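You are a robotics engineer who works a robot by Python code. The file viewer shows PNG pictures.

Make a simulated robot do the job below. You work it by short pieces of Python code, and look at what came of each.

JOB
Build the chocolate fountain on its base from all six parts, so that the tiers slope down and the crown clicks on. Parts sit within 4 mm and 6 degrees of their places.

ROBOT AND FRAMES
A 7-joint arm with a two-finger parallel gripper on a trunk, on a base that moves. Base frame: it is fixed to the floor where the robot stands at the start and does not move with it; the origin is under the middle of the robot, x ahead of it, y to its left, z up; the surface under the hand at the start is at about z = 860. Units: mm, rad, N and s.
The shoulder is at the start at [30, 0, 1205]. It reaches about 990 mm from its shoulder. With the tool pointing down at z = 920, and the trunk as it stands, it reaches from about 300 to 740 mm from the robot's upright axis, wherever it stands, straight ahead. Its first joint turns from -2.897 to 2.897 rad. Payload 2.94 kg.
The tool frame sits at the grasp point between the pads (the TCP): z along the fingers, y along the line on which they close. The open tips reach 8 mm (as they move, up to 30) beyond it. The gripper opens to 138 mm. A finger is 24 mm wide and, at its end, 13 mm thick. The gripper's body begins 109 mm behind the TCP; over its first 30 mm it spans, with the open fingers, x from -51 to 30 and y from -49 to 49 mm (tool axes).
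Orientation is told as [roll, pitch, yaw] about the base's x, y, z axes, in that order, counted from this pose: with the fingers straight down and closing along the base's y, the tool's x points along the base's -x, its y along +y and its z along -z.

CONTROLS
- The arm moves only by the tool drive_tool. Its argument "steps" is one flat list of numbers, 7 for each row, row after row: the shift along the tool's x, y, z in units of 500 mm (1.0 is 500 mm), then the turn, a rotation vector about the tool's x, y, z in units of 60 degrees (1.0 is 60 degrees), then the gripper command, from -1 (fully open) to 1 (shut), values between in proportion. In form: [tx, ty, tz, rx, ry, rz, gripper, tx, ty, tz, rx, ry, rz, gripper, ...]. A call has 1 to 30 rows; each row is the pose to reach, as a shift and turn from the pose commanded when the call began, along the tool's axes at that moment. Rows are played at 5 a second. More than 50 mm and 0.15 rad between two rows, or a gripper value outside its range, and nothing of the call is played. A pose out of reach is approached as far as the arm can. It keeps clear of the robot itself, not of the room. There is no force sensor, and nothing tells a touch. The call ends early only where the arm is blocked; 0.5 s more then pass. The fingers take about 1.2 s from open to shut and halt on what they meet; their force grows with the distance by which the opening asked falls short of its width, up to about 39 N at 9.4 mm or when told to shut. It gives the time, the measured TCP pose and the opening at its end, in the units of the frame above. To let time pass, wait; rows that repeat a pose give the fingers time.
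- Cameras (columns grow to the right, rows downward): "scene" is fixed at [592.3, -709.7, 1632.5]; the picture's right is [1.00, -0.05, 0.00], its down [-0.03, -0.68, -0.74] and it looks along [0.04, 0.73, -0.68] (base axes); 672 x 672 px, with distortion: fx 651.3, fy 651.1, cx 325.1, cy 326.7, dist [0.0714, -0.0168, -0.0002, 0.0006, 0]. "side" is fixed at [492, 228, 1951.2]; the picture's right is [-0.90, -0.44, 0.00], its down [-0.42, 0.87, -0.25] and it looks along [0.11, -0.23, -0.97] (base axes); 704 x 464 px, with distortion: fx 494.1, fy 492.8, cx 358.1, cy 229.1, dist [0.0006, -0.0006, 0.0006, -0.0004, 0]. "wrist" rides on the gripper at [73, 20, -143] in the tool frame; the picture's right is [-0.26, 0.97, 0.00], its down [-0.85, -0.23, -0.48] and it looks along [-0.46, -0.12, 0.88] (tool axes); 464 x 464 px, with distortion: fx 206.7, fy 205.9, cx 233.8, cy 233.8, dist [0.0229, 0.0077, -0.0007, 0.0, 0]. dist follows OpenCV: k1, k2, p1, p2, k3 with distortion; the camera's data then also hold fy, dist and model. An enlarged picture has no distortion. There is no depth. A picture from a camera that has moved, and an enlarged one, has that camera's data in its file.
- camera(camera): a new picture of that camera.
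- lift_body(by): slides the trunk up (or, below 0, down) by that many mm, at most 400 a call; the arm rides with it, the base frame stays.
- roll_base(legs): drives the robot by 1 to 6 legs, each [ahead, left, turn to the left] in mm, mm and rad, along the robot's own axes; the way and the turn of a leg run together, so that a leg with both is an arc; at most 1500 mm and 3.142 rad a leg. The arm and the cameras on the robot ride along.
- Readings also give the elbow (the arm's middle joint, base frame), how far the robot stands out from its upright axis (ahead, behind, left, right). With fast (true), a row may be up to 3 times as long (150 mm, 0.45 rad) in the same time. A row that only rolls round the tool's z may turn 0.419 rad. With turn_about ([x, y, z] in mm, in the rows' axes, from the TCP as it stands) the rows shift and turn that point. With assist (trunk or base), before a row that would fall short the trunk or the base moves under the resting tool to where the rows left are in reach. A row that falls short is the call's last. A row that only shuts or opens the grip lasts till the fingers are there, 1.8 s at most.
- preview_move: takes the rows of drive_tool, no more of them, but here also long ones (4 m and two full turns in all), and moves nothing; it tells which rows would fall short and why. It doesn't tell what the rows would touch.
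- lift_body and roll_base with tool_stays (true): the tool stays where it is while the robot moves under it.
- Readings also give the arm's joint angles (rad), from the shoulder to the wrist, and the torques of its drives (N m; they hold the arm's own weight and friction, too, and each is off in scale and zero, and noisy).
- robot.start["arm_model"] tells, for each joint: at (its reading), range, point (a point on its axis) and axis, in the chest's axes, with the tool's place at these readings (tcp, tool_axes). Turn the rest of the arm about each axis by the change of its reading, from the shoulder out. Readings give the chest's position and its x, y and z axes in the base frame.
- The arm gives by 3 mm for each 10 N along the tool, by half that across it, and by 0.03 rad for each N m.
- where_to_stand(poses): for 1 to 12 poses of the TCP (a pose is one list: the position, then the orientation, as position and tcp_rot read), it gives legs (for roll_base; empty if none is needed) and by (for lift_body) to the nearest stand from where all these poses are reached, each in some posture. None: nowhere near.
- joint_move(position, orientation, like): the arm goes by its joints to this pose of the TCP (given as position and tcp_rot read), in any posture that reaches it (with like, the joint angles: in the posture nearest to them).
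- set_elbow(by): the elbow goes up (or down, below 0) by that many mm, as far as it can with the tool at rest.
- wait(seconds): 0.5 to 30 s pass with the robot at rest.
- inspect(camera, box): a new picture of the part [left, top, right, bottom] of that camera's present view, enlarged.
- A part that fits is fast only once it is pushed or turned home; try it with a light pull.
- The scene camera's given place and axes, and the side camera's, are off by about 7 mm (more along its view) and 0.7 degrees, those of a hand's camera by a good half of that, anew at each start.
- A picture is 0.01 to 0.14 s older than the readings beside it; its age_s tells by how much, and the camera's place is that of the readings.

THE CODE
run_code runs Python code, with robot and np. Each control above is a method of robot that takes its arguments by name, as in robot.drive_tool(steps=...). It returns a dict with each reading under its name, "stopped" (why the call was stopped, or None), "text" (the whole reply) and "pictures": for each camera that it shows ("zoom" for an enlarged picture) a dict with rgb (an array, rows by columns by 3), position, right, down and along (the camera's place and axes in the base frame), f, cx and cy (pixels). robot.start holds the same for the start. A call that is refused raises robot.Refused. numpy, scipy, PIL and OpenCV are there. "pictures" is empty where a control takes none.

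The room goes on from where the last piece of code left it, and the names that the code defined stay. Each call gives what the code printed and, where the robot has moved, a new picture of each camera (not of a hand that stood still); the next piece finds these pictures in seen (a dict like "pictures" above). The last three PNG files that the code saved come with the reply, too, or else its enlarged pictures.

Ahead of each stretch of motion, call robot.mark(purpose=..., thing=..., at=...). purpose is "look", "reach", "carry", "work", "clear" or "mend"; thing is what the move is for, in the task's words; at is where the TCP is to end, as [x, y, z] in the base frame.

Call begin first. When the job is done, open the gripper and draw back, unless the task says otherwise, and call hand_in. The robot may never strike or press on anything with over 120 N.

Request:
begin()

```text
The code runs in /workdir/runs/start0.
clock: 0.0
position: [413.0, 77.4, 1185.3]
tcp_rot: [0.001, -0.001, -0.001]
opening: 138.0
joint angles: [-0.108, 0.059, 0.094, 1.913, -0.005, 1.171, 0.204]
joint torques: [-0.52, -10.23, -0.39, -7.66, 0.07, 0.04, -0.14]
elbow: [86.5, 7.9, 1560.3]
trunk travel left (down, up): [-425.0, 29.0]
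robot x, y, heading: [0.6, -0.2, 0.005]
stands out: [464.0, 283.0, 283.0, 283.0]
chest position: [0.4, 0.3, 1204.5]
chest axes: [[1.0, 0.0, 0.0], [0.0, 1.0, 0.0], [0.0, 0.0, 1.0]]
at 0 s; pictures: scene, wrist, side
```

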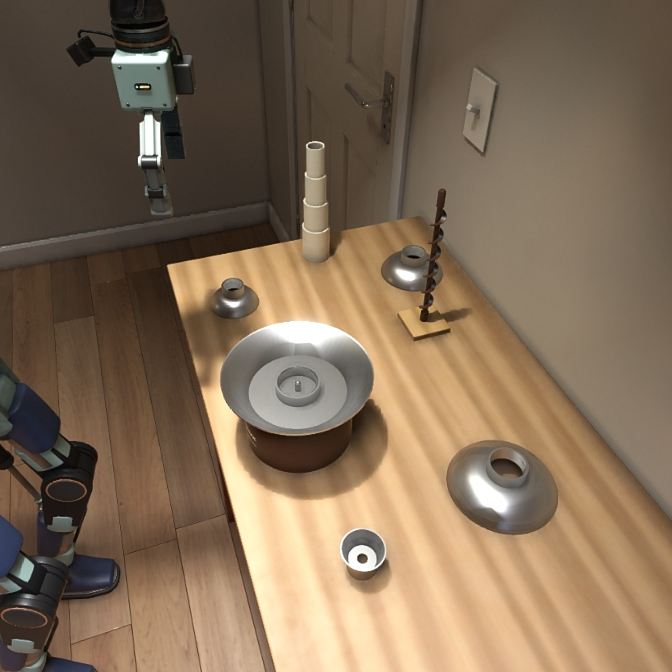

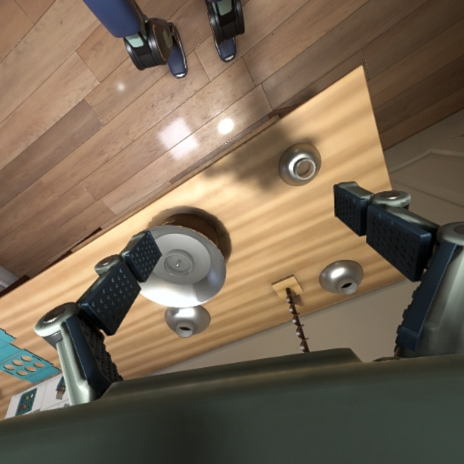

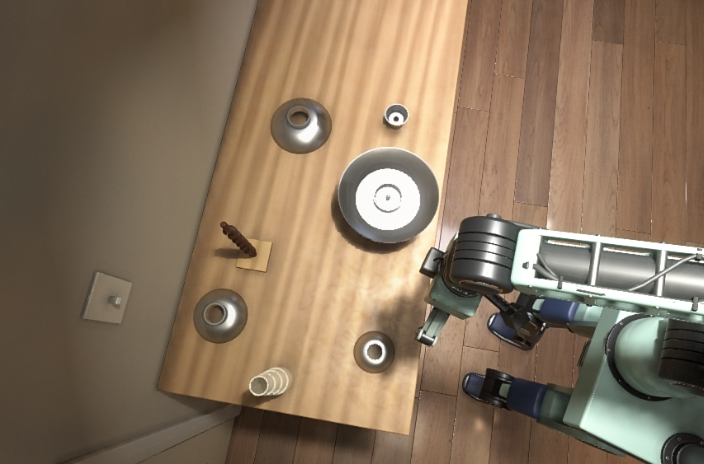

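```python
import numpy as np, cv2, json
from PIL import Image
print(robot.start.keys())
for k,v in robot.start.items():
    if k!='pictures': print(k, v)
for k,p in robot.start['pictures'].items():
    print(k,{a:b for a,b in p.items() if a!='rgb'})
Z={}
def zoom(cam,box,name):
    r=robot.inspect(camera=cam,box=box)
    p=r['pictures']['zoom']
    Z[name]=p
    Image.fromarray(p['rgb']).save(name+'.png')
    print(name,p['rgb'].shape,{a:b for a,b in p.items() if a!='rgb'})
    return p
zoom('scene',[210,300,390,480],'s_base')
zoom('scene',[250,130,390,270],'s_tube')
zoom('scene',[345,180,505,340],'s_auger')
```

```text
dict_keys(['stopped', 'text', 'clock', 'position', 'tcp_rot', 'opening', 'joint angles', 'joint torques', 'elbow', 'trunk travel left (down, up)', 'robot x, y, heading', 'stands out', 'chest position', 'chest axes', 'pictures', 'arm_model'])
stopped None
text clock: 0.0
position: [413.0, 77.4, 1185.3]
tcp_rot: [0.001, -0.001, -0.001]
opening: 138.0
joint angles: [-0.108, 0.059, 0.094, 1.913, -0.005, 1.171, 0.204]
joint torques: [-0.52, -10.23, -0.39, -7.66, 0.07, 0.04, -0.14]
elbow: [86.5, 7.9, 1560.3]
trunk travel left (down, up): [-425.0, 29.0]
robot x, y, heading: [0.6, -0.2, 0.005]
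stands out: [464.0, 283.0, 283.0, 283.0]
chest position: [0.4, 0.3, 1204.5]
chest axes: [[1.0, 0.0, 0.0], [0.0, 1.0, 0.0], [0.0, 0.0, 1.0]]
clock 0.0
position [413.0, 77.4, 1185.3]
tcp_rot [0.001, -0.001, -0.001]
opening 138.0
joint angles [-0.108, 0.059, 0.094, 1.913, -0.005, 1.171, 0.204]
joint torques [-0.52, -10.23, -0.39, -7.66, 0.07, 0.04, -0.14]
elbow [86.5, 7.9, 1560.3]
trunk travel left (down, up) [-425.0, 29.0]
robot x, y, heading [0.6, -0.2, 0.005]
stands out [464.0, 283.0, 283.0, 283.0]
chest position [0.4, 0.3, 1204.5]
chest axes [[1.0, 0.0, 0.0], [0.0, 1.0, 0.0], [0.0, 0.0, 1.0]]
arm_model {'at': [-0.10751, 0.05917, 0.09372, 1.91201, -0.00611, 1.17077, 0.20351], 'range': [[-2.86234, 2.86234], [-1.46608, 2.05949], [-2.56563, 2.56563], [0.03491, 2.56563], [-2.86234, 2.86234], [-2.00713, 2.00713], [-3.00197, 3.00197]], 'point': [[30.0, 0.0, -140.0], [30.0, 0.0, 0.0], [36.4, 0.7, 107.8], [84.6, 9.1, 357.4], [198.7, 32.5, 345.2], [413.4, 76.8, 252.5], [413.4, 76.8, 182.5]], 'axis': [[0.0, 0.0, -1.0], [-0.1074, 0.9942, 0.0], [0.0587, 0.0063, 0.9983], [-0.1999, 0.9798, 0.0055], [0.902, 0.1862, -0.3895], [-0.2022, 0.9794, 0.0], [-0.0001, 0.0, -1.0]], 'slides': [False, False, False, False, False, False, False], 'tcp': [413.4, 76.8, -19.5], 'tool_axes': [[-1.0, -0.0001, 0.0001], [-0.0001, 1.0, 0.0], [-0.0001, 0.0, -1.0]]}
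scene {'position': array([ 592.3, -709.7, 1632.5]), 'right': array([ 0.9987, -0.0507,  0.    ]), 'down': array([-0.0344, -0.6767, -0.7354]), 'along': array([ 0.0373,  0.7345, -0.6776]), 'f': 651.3, 'cx': 325.1, 'cy': 326.7, 'fy': 651.1, 'dist': array([ 0.0714, -0.0168, -0.0002,  0.0006,  0.    ]), 'model': 'radial', 'age_s': 0.047}
wrist {'position': array([ 340.7,   97.8, 1326.7]), 'right': array([ 2.634e-01,  9.647e-01, -9.000e-04]), 'down': array([ 0.8482, -0.2312,  0.4764]), 'along': array([ 0.4594, -0.1262, -0.8792]), 'f': 206.7, 'cx': 233.8, 'cy': 233.8, 'fy': 205.9, 'dist': array([ 0.0229,  0.0077, -0.0007,  0.    ,  0.    ]), 'model': 'radial', 'age_s': 0.055}
side {'position': array([ 492. ,  228. , 1951.2]), 'right': array([-0.8988, -0.4384,  0.    ]), 'down': array([-0.4242,  0.8697, -0.2523]), 'along': array([ 0.1106, -0.2268, -0.9676]), 'f': 494.1, 'cx': 358.1, 'cy': 229.1, 'fy': 492.8, 'dist': array([ 0.0006, -0.0006,  0.0006, -0.0004,  0.    ]), 'model': 'radial', 'age_s': 0.053}
s_base (672, 672, 3) {'position': array([ 592.3, -709.7, 1632.5]), 'right': array([ 0.9987, -0.0507,  0.    ]), 'down': array([-0.0344, -0.6767, -0.7354]), 'along': array([ 0.0373,  0.7345, -0.6776]), 'f': 2435.9, 'cx': 429.4, 'cy': 100.2, 'age_s': 0.047}
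s_tube (672, 672, 3) {'position': array([ 592.3, -709.7, 1632.5]), 'right': array([ 0.9987, -0.0507,  0.    ]), 'down': array([-0.0344, -0.6767, -0.7354]), 'along': array([ 0.0373,  0.7345, -0.6776]), 'f': 3129.3, 'cx': 360.5, 'cy': 941.7, 'age_s': 0.047}
s_auger (672, 672, 3) {'position': array([ 592.3, -709.7, 1632.5]), 'right': array([ 0.9987, -0.0507,  0.    ]), 'down': array([-0.0344, -0.6767, -0.7354]), 'along': array([ 0.0373,  0.7345, -0.6776]), 'f': 2744.3, 'cx': -82.6, 'cy': 615.7, 'age_s': 0.047}
at 0 s; pictures: s_base.png, s_tube.png, s_auger.png
```

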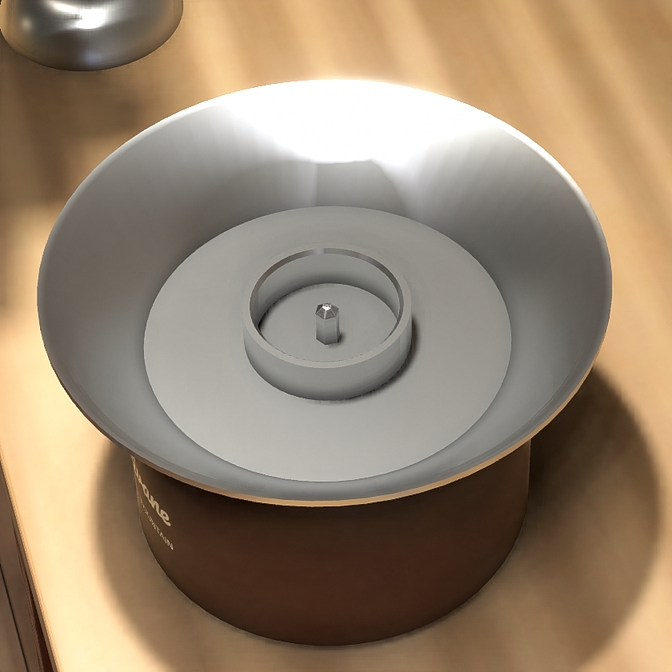

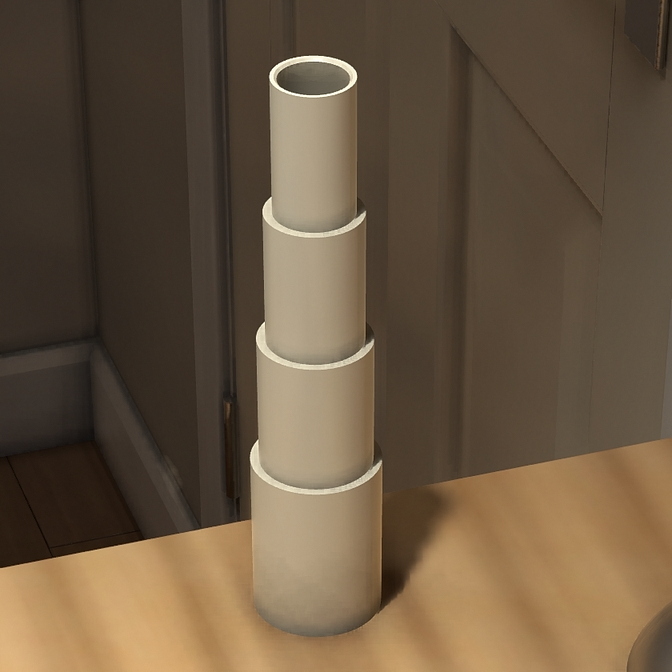

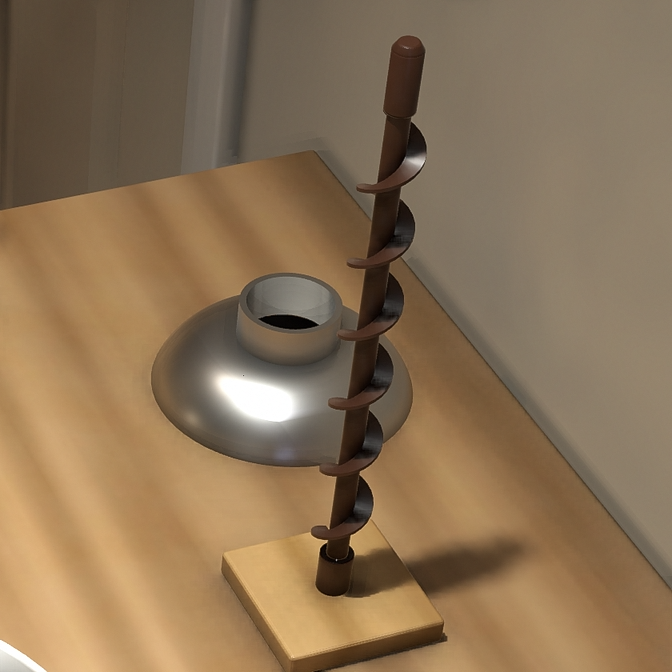

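```python
zoom('scene',[308,500,418,610],'s_crown')
zoom('scene',[437,420,567,550],'s_large')
zoom('scene',[180,240,290,350],'s_small')
```

```text
s_crown (672, 672, 3) {'position': array([ 592.3, -709.7, 1632.5]), 'right': array([ 0.9987, -0.0507,  0.    ]), 'down': array([-0.0344, -0.6767, -0.7354]), 'along': array([ 0.0373,  0.7345, -0.6776]), 'f': 4001.7, 'cx': 104.9, 'cy': -1053.5, 'age_s': 0.047}
s_large (672, 672, 3) {'position': array([ 592.3, -709.7, 1632.5]), 'right': array([ 0.9987, -0.0507,  0.    ]), 'down': array([-0.0344, -0.6767, -0.7354]), 'along': array([ 0.0373,  0.7345, -0.6776]), 'f': 3397.4, 'cx': -576.8, 'cy': -481.9, 'age_s': 0.047}
s_small (672, 672, 3) {'position': array([ 592.3, -709.7, 1632.5]), 'right': array([ 0.9987, -0.0507,  0.    ]), 'down': array([-0.0344, -0.6767, -0.7354]), 'along': array([ 0.0373,  0.7345, -0.6776]), 'f': 3983.8, 'cx': 885.7, 'cy': 529.4, 'age_s': 0.047}
at 0 s; pictures: s_crown.png, s_large.png, s_small.png
```

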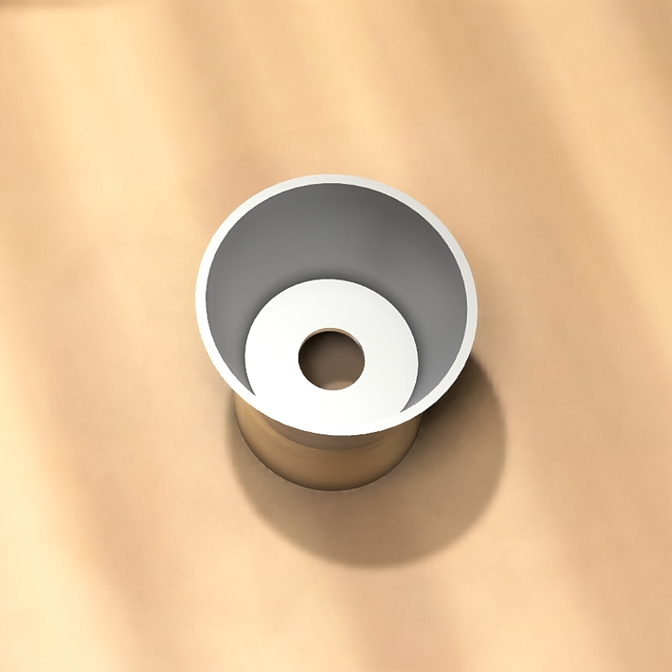

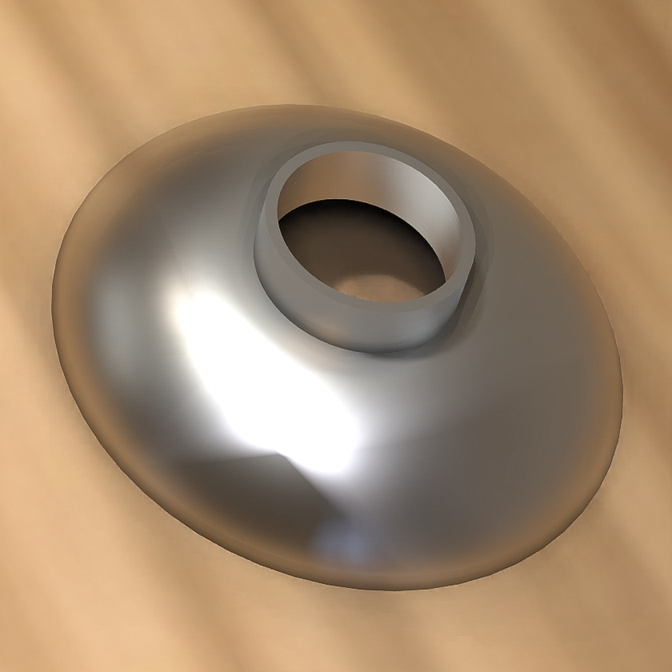

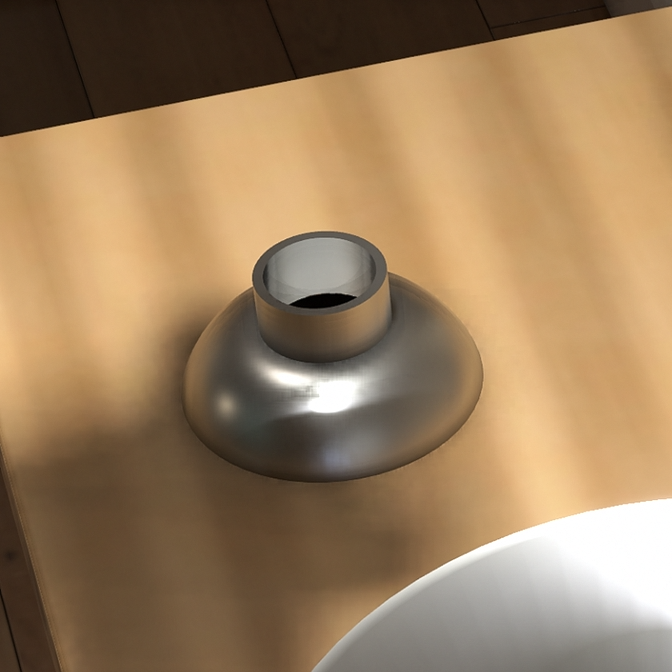

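```python
zoom('side',[328,135,448,255],'d_base')
zoom('side',[356,76,436,156],'d_crown')
zoom('side',[260,85,340,165],'d_large')
```

```text
d_base (461, 704, 3) {'position': array([ 492. ,  228. , 1951.2]), 'right': array([-0.8988, -0.4384,  0.    ]), 'down': array([-0.4242,  0.8697, -0.2523]), 'along': array([ 0.1106, -0.2268, -0.9676]), 'f': 1890.6, 'cx': 237.4, 'cy': 361.2, 'age_s': 0.053}
d_crown (461, 704, 3) {'position': array([ 492. ,  228. , 1951.2]), 'right': array([-0.8988, -0.4384,  0.    ]), 'down': array([-0.4242,  0.8697, -0.2523]), 'along': array([ 0.1106, -0.2268, -0.9676]), 'f': 2834.9, 'cx': 134.3, 'cy': 881.3, 'age_s': 0.053}
d_large (461, 704, 3) {'position': array([ 492. ,  228. , 1951.2]), 'right': array([-0.8988, -0.4384,  0.    ]), 'down': array([-0.4242,  0.8697, -0.2523]), 'along': array([ 0.1106, -0.2268, -0.9676]), 'f': 2837.8, 'cx': 685.4, 'cy': 830.0, 'age_s': 0.053}
at 0 s; pictures: d_base.png, d_crown.png, d_large.png
```

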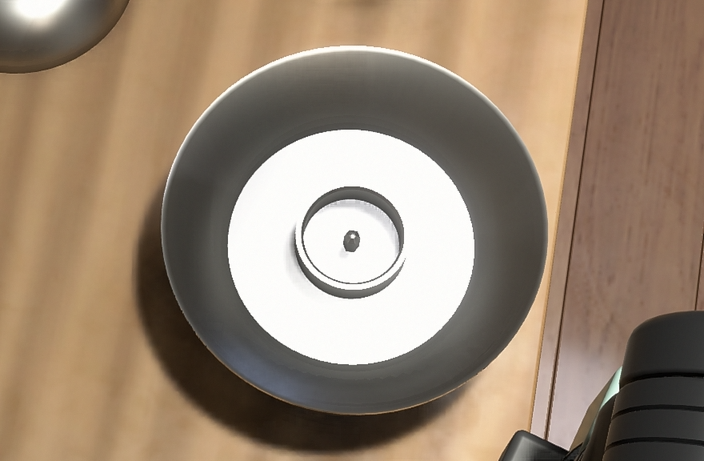

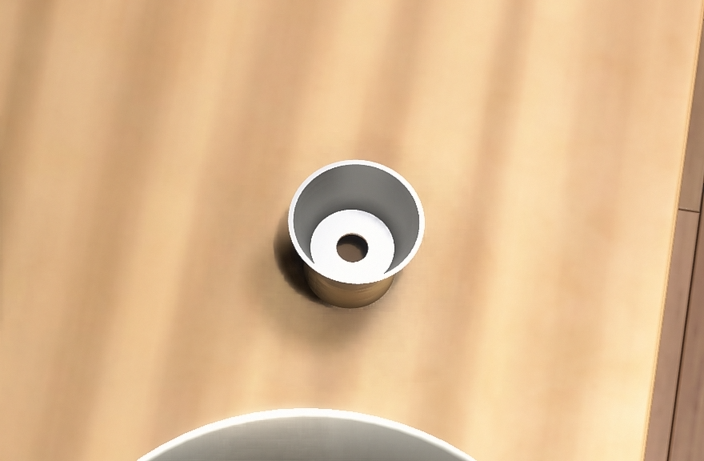

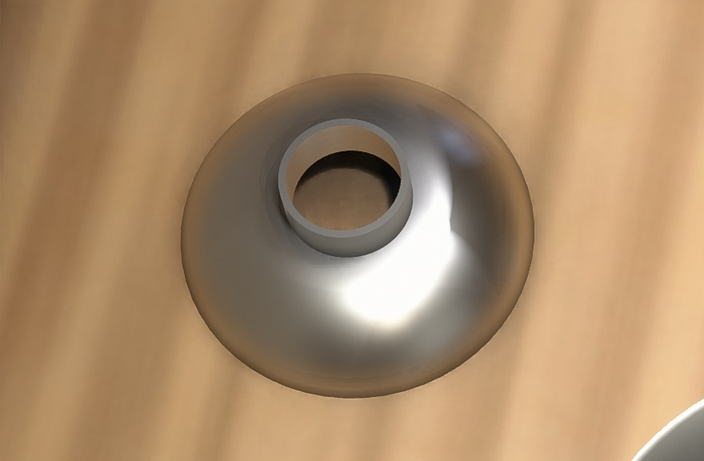

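```python
zoom('side',[230,342,310,422],'d_tube')
zoom('side',[205,205,285,285],'d_auger')
zoom('side',[180,275,260,355],'d_mid')
```

```text
d_tube (461, 704, 3) {'position': array([ 492. ,  228. , 1951.2]), 'right': array([-0.8988, -0.4384,  0.    ]), 'down': array([-0.4242,  0.8697, -0.2523]), 'along': array([ 0.1106, -0.2268, -0.9676]), 'f': 2840.7, 'cx': 858.1, 'cy': -650.3, 'age_s': 0.053}
d_auger (461, 704, 3) {'position': array([ 492. ,  228. , 1951.2]), 'right': array([-0.8988, -0.4384,  0.    ]), 'down': array([-0.4242,  0.8697, -0.2523]), 'along': array([ 0.1106, -0.2268, -0.9676]), 'f': 2837.8, 'cx': 1001.2, 'cy': 138.8, 'age_s': 0.053}
d_mid (461, 704, 3) {'position': array([ 492. ,  228. , 1951.2]), 'right': array([-0.8988, -0.4384,  0.    ]), 'down': array([-0.4242,  0.8697, -0.2523]), 'along': array([ 0.1106, -0.2268, -0.9676]), 'f': 2840.7, 'cx': 1145.3, 'cy': -264.4, 'age_s': 0.053}
at 0 s; pictures: d_tube.png, d_auger.png, d_mid.png
```

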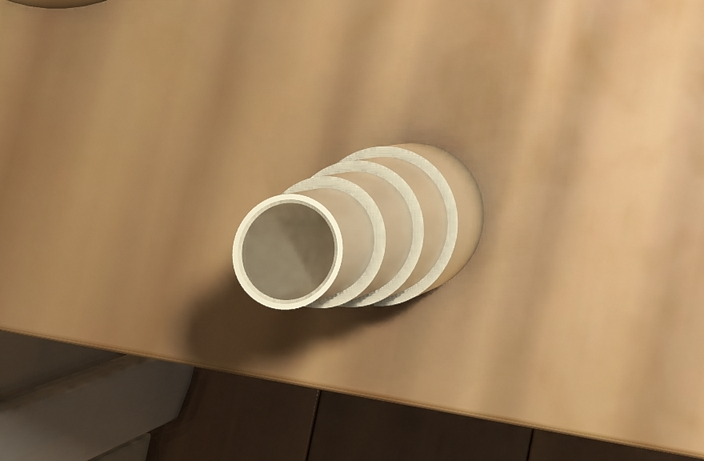

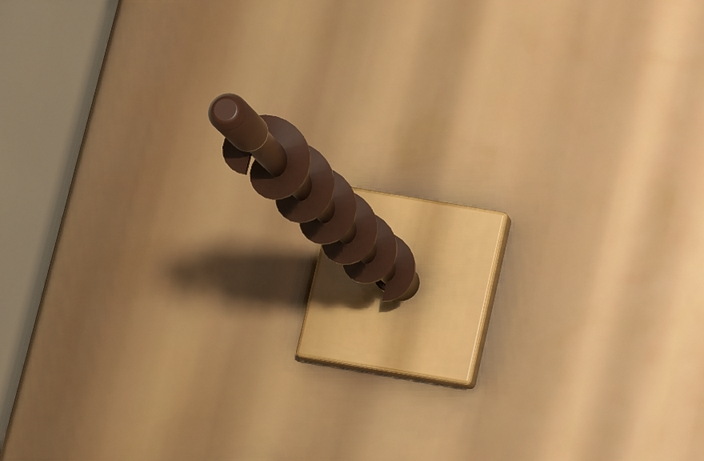

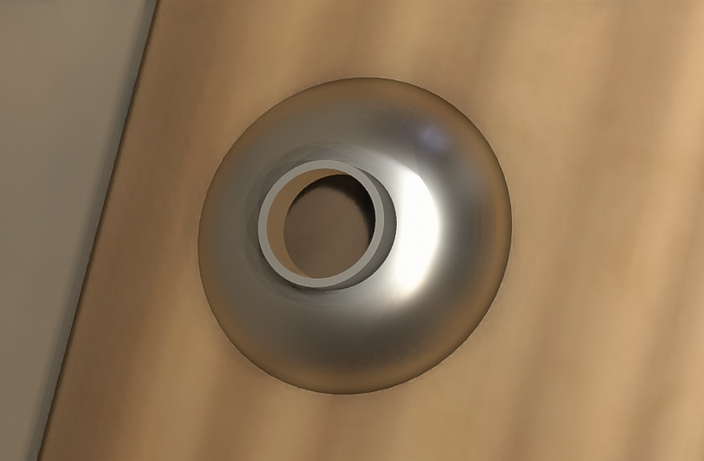

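```python
zoom('side',[334,312,414,392],'d_small')
zoom('scene',[357,215,467,325],'s_mid')
zoom('wrist',[0,320,110,430],'w_box')
```

```text
d_small (461, 704, 3) {'position': array([ 492. ,  228. , 1951.2]), 'right': array([-0.8988, -0.4384,  0.    ]), 'down': array([-0.4242,  0.8697, -0.2523]), 'along': array([ 0.1106, -0.2268, -0.9676]), 'f': 2840.7, 'cx': 260.5, 'cy': -478.0, 'age_s': 0.053}
s_mid (672, 672, 3) {'position': array([ 592.3, -709.7, 1632.5]), 'right': array([ 0.9987, -0.0507,  0.    ]), 'down': array([-0.0344, -0.6767, -0.7354]), 'along': array([ 0.0373,  0.7345, -0.6776]), 'f': 3986.8, 'cx': -194.3, 'cy': 682.4, 'age_s': 0.047}
w_box (464, 464, 3) {'position': array([ 340.7,   97.8, 1326.7]), 'right': array([ 2.634e-01,  9.647e-01, -9.000e-04]), 'down': array([ 0.8482, -0.2312,  0.4764]), 'along': array([ 0.4594, -0.1262, -0.8792]), 'f': 895.9, 'cx': 976.1, 'cy': -360.3, 'age_s': 0.055}
at 0 s; pictures: d_small.png, s_mid.png, w_box.png
```

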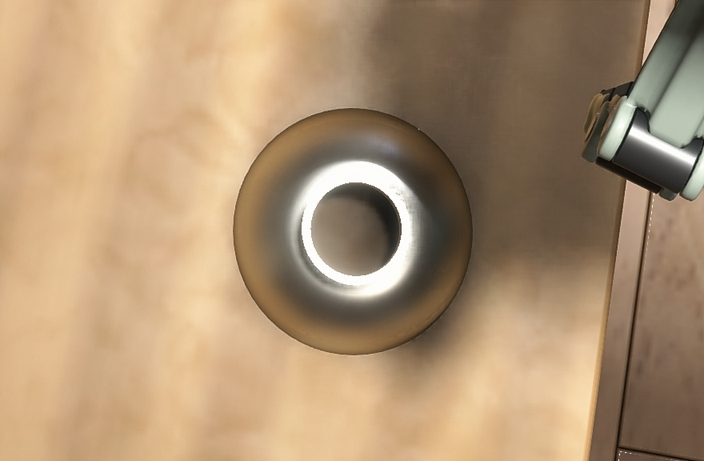

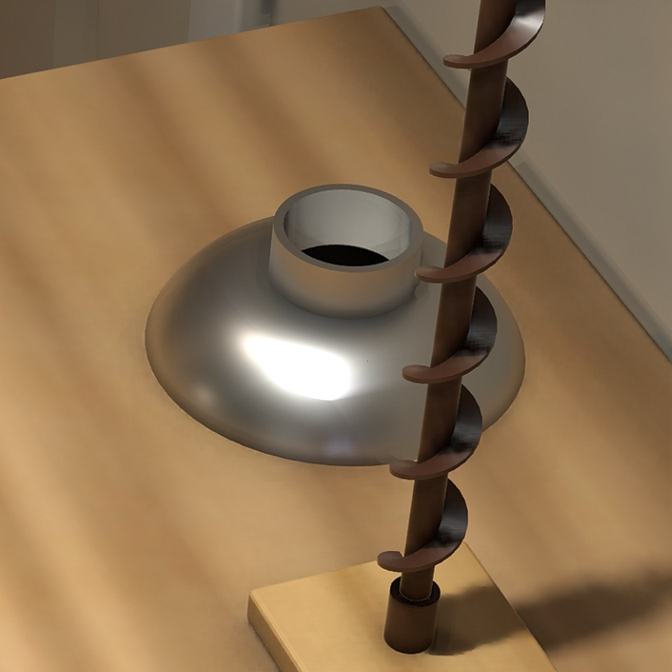

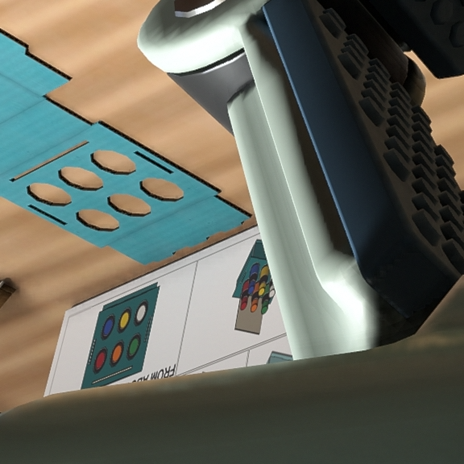

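```python
from scipy.optimize import least_squares
from scipy.spatial.transform import Rotation as Rot
from scipy.ndimage import map_coordinates, gaussian_filter
def camR(p):
    R=np.array([p['right'],p['down'],p['along']],float)
    u,s,vt=np.linalg.svd(R); return u@vt
def ray(p,uv):
    uv=np.atleast_2d(np.array(uv,float))
    if 'dist' in p:
        K=np.array([[p['f'],0,p['cx']],[0,p.get('fy',p['f']),p['cy']],[0,0,1]])
        n=cv2.undistortPoints(uv.reshape(-1,1,2),K,np.array(p['dist'])).reshape(-1,2)
    else:
        n=(uv-[p['cx'],p['cy']])/p['f']
    d=np.c_[n,np.ones(len(n))]@camR(p)
    return d/np.linalg.norm(d,axis=1)[:,None]
def proj(p,X):
    X=np.atleast_2d(np.array(X,float))
    c=(X-p['position'])@camR(p).T
    x=c[:,0]/c[:,2]; y=c[:,1]/c[:,2]
    if 'dist' in p:
        k1,k2,p1,p2,k3=p['dist']; r2=x*x+y*y
        g=1+k1*r2+k2*r2**2+k3*r2**3
        x,y=x*g+2*p1*x*y+p2*(r2+2*x*x), y*g+p1*(r2+2*y*y)+2*p2*x*y
    return np.c_[p['f']*x+p['cx'],p.get('fy',p['f'])*y+p['cy']]
def tri(obs):
    A=np.zeros((3,3));b=np.zeros(3)
    for p,uv in obs:
        d=ray(p,uv)[0];M=np.eye(3)-np.outer(d,d);A+=M;b+=M@p['position']
    X=np.linalg.solve(A,b)
    e=[np.linalg.norm(np.cross(X-p['position'],ray(p,uv)[0])) for p,uv in obs]
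    return X,np.round(e,1)
def onz(p,uv,z):
    d=ray(p,uv); t=(z-p['position'][2])/d[:,2]; return p['position']+d*t[:,None]
np.set_printoptions(precision=2,suppress=True,linewidth=160)
P0={'pin':('base',(326,306),(352,236)),'ring':('base',(327,307),(351,238)),'tube':('tube',(313,76.5),(287.5,251.5)),'auger':('auger',(408,42),(226,108)),
'crown':('crown',(336,305),(357,222)),'large':('large',(368,226),(343,178)),'small':('small',(320,272),(356,229)),'mid':('mid',(347,228),(321,224)),
'blockc':('auger',(223,553),(509,216))}
for k,(n,a,b) in P0.items():
    print(k,*tri([(Z['s_'+n],a),(Z['d_'+n],b)]))
S0=robot.start['pictures']
for k,p in S0.items(): Image.fromarray(p['rgb']).save('start_'+k+'.png')
print('table corner',tri([(S0['scene'],(167,265)),(S0['side'],(408,434)),(S0['wrist'],(363,66))]))
print('table corner',tri([(S0['scene'],(419,216)),(S0['side'],(158,389))]))
zoom('scene',[50,0,270,220],'s_hand')
zoom('side',[400,200,560,360],'d_hand')
zoom('wrist',[120,200,260,340],'w_base')
```

```text
pin [582.3  -95.01 962.88] [2.8 2.8]
ring [582.54 -94.2  961.41] [2.9 2.9]
tube [ 624.41  340.96 1091.57] [4. 4.]
auger [ 804.55  128.04 1125.09] [3.5 3.5]
crown [ 655.88 -310.74  894.68] [2.7 2.7]
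large [ 859.18 -202.51  904.33] [2.8 2.8]
small [469.85 202.82 900.25] [3.6 3.6]
mid [806.02 279.92 901.21] [3.9 3.9]
blockc [757.4   93.6  920.46] [4.1 4.1]
table corner (array([330.12, 326.58, 859.09]), array([ 6.7,  7.1, 12. ]))
table corner (array([849.02, 470.94, 855.38]), array([5.1, 5.1]))
s_hand (672, 672, 3) {'position': array([ 592.3, -709.7, 1632.5]), 'right': array([ 1.  , -0.05,  0.  ]), 'down': array([-0.03, -0.68, -0.74]), 'along': array([ 0.04,  0.73, -0.68]), 'f': 2013.6, 'cx': 839.7, 'cy': 995.4, 'age_s': 0.047}
d_hand (461, 704, 3) {'position': array([ 492. ,  228. , 1951.2]), 'right': array([-0.9 , -0.44,  0.  ]), 'down': array([-0.42,  0.87, -0.25]), 'along': array([ 0.11, -0.23, -0.97]), 'f': 1419.6, 'cx': 1.5, 'cy': 83.8, 'age_s': 0.053}
w_base (464, 464, 3) {'position': array([ 340.7,   97.8, 1326.7]), 'right': array([ 0.26,  0.96, -0.  ]), 'down': array([ 0.85, -0.23,  0.48]), 'along': array([ 0.46, -0.13, -0.88]), 'f': 685.7, 'cx': 375.7, 'cy': 112.4, 'age_s': 0.055}
at 0 s; pictures: s_hand.png, d_hand.png, w_base.png
```

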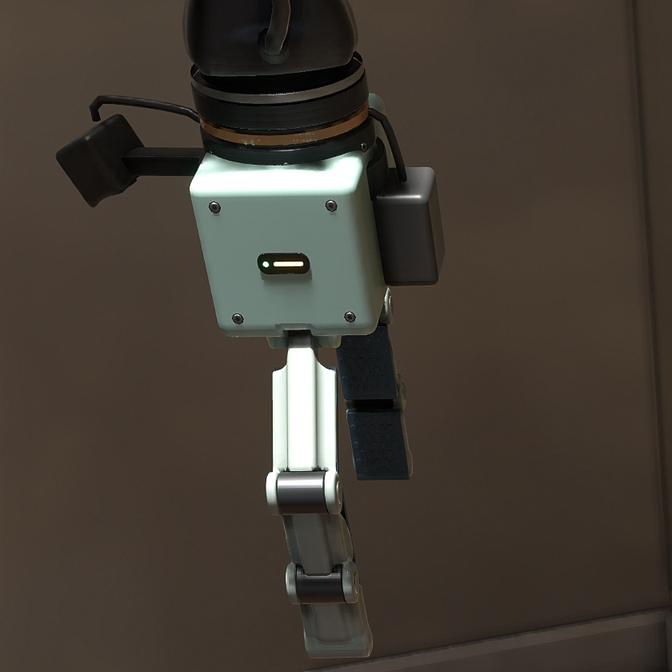

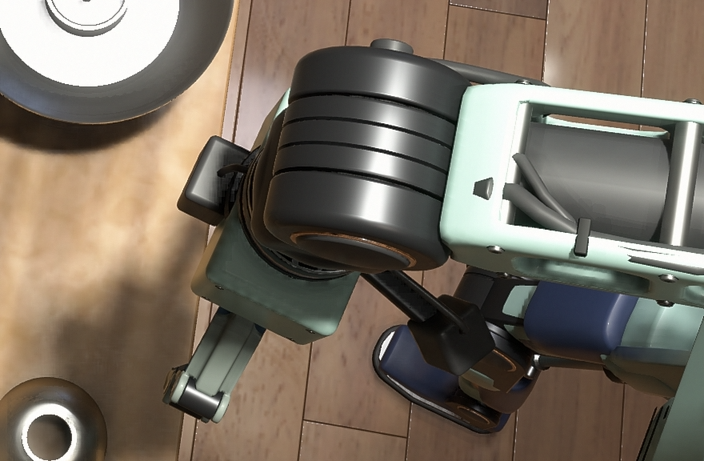

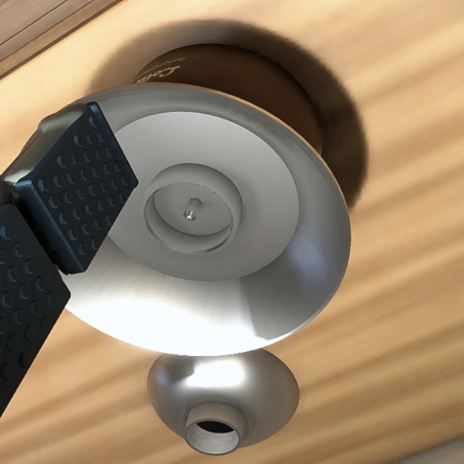

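```python
def circ(c,r,th,axis=None):
    th=np.asarray(th)
    if axis is None: return np.c_[c[0]+r*np.cos(th),c[1]+r*np.sin(th),np.full(len(th),c[2])]
    a=np.array(axis,float);a/=np.linalg.norm(a)
    e1=np.cross([0,1,0],a);e1/=np.linalg.norm(e1);e2=np.cross(a,e1)
    return np.array(c)+r*(np.cos(th)[:,None]*e1+np.sin(th)[:,None]*e2)
TH=np.linspace(0,2*np.pi,360,endpoint=False)
def from_bbox(p,bb,z):
    l,r,t,b=bb
    c=onz(p,[((l+r)/2,(t+b)/2)],z)[0]
    def f(x):
        u=proj(p,circ([x[0],x[1],z],x[2],TH))
        return [u[:,0].min()-l,u[:,0].max()-r,u[:,1].min()-t,u[:,1].max()-b]
    s=least_squares(f,[c[0],c[1],30]);return np.array([s.x[0],s.x[1],z]),abs(s.x[2])
def edges(p,c,r,w=3,n=120,sel=None,pol=0,sig=0.8,ming=3):
    img=p['rgb'].astype(float)
    img=gaussian_filter(img,(sig,sig,0))
    th=np.linspace(0,2*np.pi,n,endpoint=False)
    u=proj(p,circ(c,r,th));u2=proj(p,circ(c,r,th+1e-3));t=u2-u;t/=np.linalg.norm(t,axis=1)[:,None]
    nn=np.c_[t[:,1],-t[:,0]]
    uc=proj(p,c)[0]
    nn*=np.sign(((u-uc)*nn).sum(1))[:,None]
    s=np.arange(-w,w+.01,.25);out=[]
    H,W=img.shape[:2]
    for i in range(n):
        ang=np.degrees(np.arctan2(u[i,1]-uc[1],u[i,0]-uc[0]))%360
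        if sel is not None and not any((a<=ang<=b) or (a<=ang-360<=b) for a,b in sel): continue
        q=u[i]+s[:,None]*nn[i]
        if q.min()<1 or q[:,0].max()>W-2 or q[:,1].max()>H-2: continue
        pr=np.stack([map_coordinates(img[...,k],[q[:,1],q[:,0]],order=1) for k in range(3)],1)
        pr=gaussian_filter(pr,(1.5,0),mode='nearest')
        g=np.gradient(pr,axis=0)*4
        g=np.linalg.norm(g,axis=1)/1.73 if pol==0 else pol*g.mean(1)
        j=np.argmax(g)
        if j==0 or j==len(s)-1 or g[j]<ming: continue
        d=(g[j-1]-g[j+1])/(2*(g[j-1]-2*g[j]+g[j+1])-1e-9)
        out.append(u[i]+(s[j]+.25*d)*nn[i])
    return np.array(out)
def cres(p,pts,c,r):
    # pixel residual of points to a horizontal circle
    X=onz(p,pts,c[2]);th=np.arctan2(X[:,1]-c[1],X[:,0]-c[0])
    u=proj(p,circ(c,r,th));t=proj(p,circ(c,r,th+1e-3))-u;t/=np.linalg.norm(t,axis=1)[:,None]
    return (pts-u)[:,0]*t[:,1]-(pts-u)[:,1]*t[:,0]
def fitc(p,c,r,w=3,sel=None,pol=0,n=120,ming=3,thr=1.0):
    c=np.array(c,float)
    for it,ww in enumerate([w,max(2,w*.6)]):
        pts=edges(p,c,r,ww,n,sel,pol,ming=ming)
        s=least_squares(lambda x:cres(p,pts,[x[0],x[1],c[2]],x[2]),[c[0],c[1],r],loss='cauchy',f_scale=.5)
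        c[:2]=s.x[:2];r=s.x[2]
    e=cres(p,pts,c,r);k=abs(e)<thr
    return c,r,pts[k],e[k].std(),len(pts)
E={}  # (picture,circle)->points
def add(pn,cn,bb,z,**kw):
    p=Z[pn];c,r=from_bbox(p,bb,z)
    c,r,pts,sd,n=fitc(p,c,r,**kw)
    E[(pn,cn)]=dict(pts=pts,c=c,r=r)
    print(pn,cn,c,'D=%.2f'%(2*r),'sd %.2f'%sd,len(pts),n)
def overlay(pn,scale=1):
    im=cv2.resize(Z[pn]['rgb'],None,fx=scale,fy=scale,interpolation=cv2.INTER_CUBIC).copy()
    for (a,b),e in E.items():
        if a==pn:
            for q in e['pts']: cv2.circle(im,(int(round((q[0]+.5)*scale-.5)),int(round((q[1]+.5)*scale-.5))),1,(255,0,0),-1)
    return im
add('s_base','floor',(144,511,206,482),947)
add('d_base','floor',(228,474,129,365),947)
add('s_base','ring_o',(243,412,245,369),962,ming=1.5)
add('s_base','rim',(38,611,79,499),990,sel=[(170,370),(0,10)])
add('d_base','rim',(162,548,45,414),990)
add('s_tube','tube_o',(269,358,56,97),1091.5,pol=-1)
add('d_tube','tube_o',(233,343,194,309),1091.5,pol=-1)
add('s_crown','crown_o',(195,478,174,435),894.7)
add('d_crown','crown_o',(289,425,160,284),894.7)
add('s_crown','crown_i',(206,467,183,426),894.7,pol=1)
add('d_crown','crown_i',(294,420,165,279),894.7,pol=1)
add('s_crown','crown_h',(298,365,328,390),873,pol=1)
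add('d_crown','crown_h',(336,369,233,263),873,pol=1)
add('s_crown','crown_f',(245,418,279,440),873,pol=-1,sel=[(160,380),(0,20)])
add('d_crown','crown_f',(310,395,209,287),873,pol=-1,sel=[(160,380),(0,20)])
add('s_large','large_i',(277,461,151,302),904.3,ming=1.5)
add('d_large','large_i',(286,401,125,231),904.3,ming=1.5)
add('s_large','large_r',(52,623,104,591),858)
add('d_large','large_r',(181,535,73,398),858)
add('s_mid','mid_i',(284,411,190,266),901,ming=1.5)
add('d_mid','mid_i',(267,376,168,280),901,ming=1.5)
add('d_mid','mid_r',(198,512,78,394),858)
add('s_mid','mid_r',(146,525,208,465),858,sel=[(-10,190)])
add('s_small','small_i',(263,377,237,308),900,ming=1.5)
add('d_small','small_i',(311,402,183,276),900)
add('d_small','small_r',(233,472,108,355),858)
add('s_small','small_r',(183,483,278,482),858,sel=[(-10,190)])
def mosaic(names,fn,cols=2):
    ims=[overlay(n) if isinstance(n,str) else n for n in names]
    H=max(i.shape[0] for i in ims);W=max(i.shape[1] for i in ims)
    rows=(len(ims)+cols-1)//cols
    M=np.zeros((H*rows,W*cols,3),np.uint8)
    for k,i in enumerate(ims): M[k//cols*H:k//cols*H+i.shape[0],k%cols*W:k%cols*W+i.shape[1]]=i
    Image.fromarray(M).save(fn)
mosaic(['s_base','d_base','s_tube','d_tube'],'m1.png')
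mosaic(['s_crown','d_crown','s_large','d_large'],'m2.png')
mosaic(['s_mid','d_mid','s_small','d_small'],'m3.png')
```

```text
s_base floor [585.1  -95.17 947.  ] D=137.83 sd 0.18 120 120
d_base floor [579.5  -95.41 947.  ] D=137.58 sd 0.14 120 120
s_base ring_o [585.17 -92.49 962.  ] D=63.17 sd 0.21 88 89
s_base rim [ 585.19 -102.47  990.  ] D=207.06 sd 0.29 68 69
d_base rim [578.98 -92.26 990.  ] D=207.53 sd 0.45 109 120
s_tube tube_o [ 628.3   342.92 1091.5 ] D=32.13 sd 0.14 120 120
d_tube tube_o [ 620.56  340.64 1091.5 ] D=31.88 sd 0.11 120 120
s_crown crown_o [ 658.62 -309.55  894.7 ] D=56.08 sd 0.15 120 120
d_crown crown_o [ 653.77 -310.95  894.7 ] D=55.93 sd 0.11 120 120
s_crown crown_i [ 658.63 -309.54  894.7 ] D=52.00 sd 0.13 98 98
d_crown crown_i [ 653.78 -310.98  894.7 ] D=51.71 sd 0.15 98 98
s_crown crown_h [ 658.45 -310.25  873.  ] D=13.50 sd 0.14 118 120
d_crown crown_h [ 653.5  -310.21  873.  ] D=13.19 sd 0.17 120 120
s_crown crown_f [ 658.43 -310.23  873.  ] D=35.00 sd 0.10 75 75
d_crown crown_f [ 653.53 -310.37  873.  ] D=34.95 sd 0.10 74 74
s_large large_i [ 862.57 -201.5   904.3 ] D=47.00 sd 0.15 114 119
d_large large_i [ 856.41 -202.39  904.3 ] D=46.78 sd 0.17 120 120
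s_large large_r [ 861.22 -203.81  858.  ] D=149.61 sd 0.35 84 96
d_large large_r [ 855.23 -201.15  858.  ] D=149.29 sd 0.35 116 120
s_mid mid_i [810.41 282.19 901.  ] D=39.92 sd 0.22 111 119
d_mid mid_i [802.42 279.57 901.  ] D=39.74 sd 0.11 120 120
d_mid mid_r [801.53 279.41 858.  ] D=119.28 sd 0.13 120 120
s_mid mid_r [810.29 282.51 858.  ] D=120.97 sd 0.50 27 38
s_small small_i [473.1  203.28 900.  ] D=32.89 sd 0.18 109 120
d_small small_i [466.49 202.31 900.  ] D=32.59 sd 0.15 120 120
d_small small_r [466.34 202.29 858.  ] D=89.54 sd 0.14 120 120
s_small small_r [473.02 203.3  858.  ] D=89.88 sd 0.21 63 67
at 0 s; pictures: m1.png, m2.png, m3.png
```

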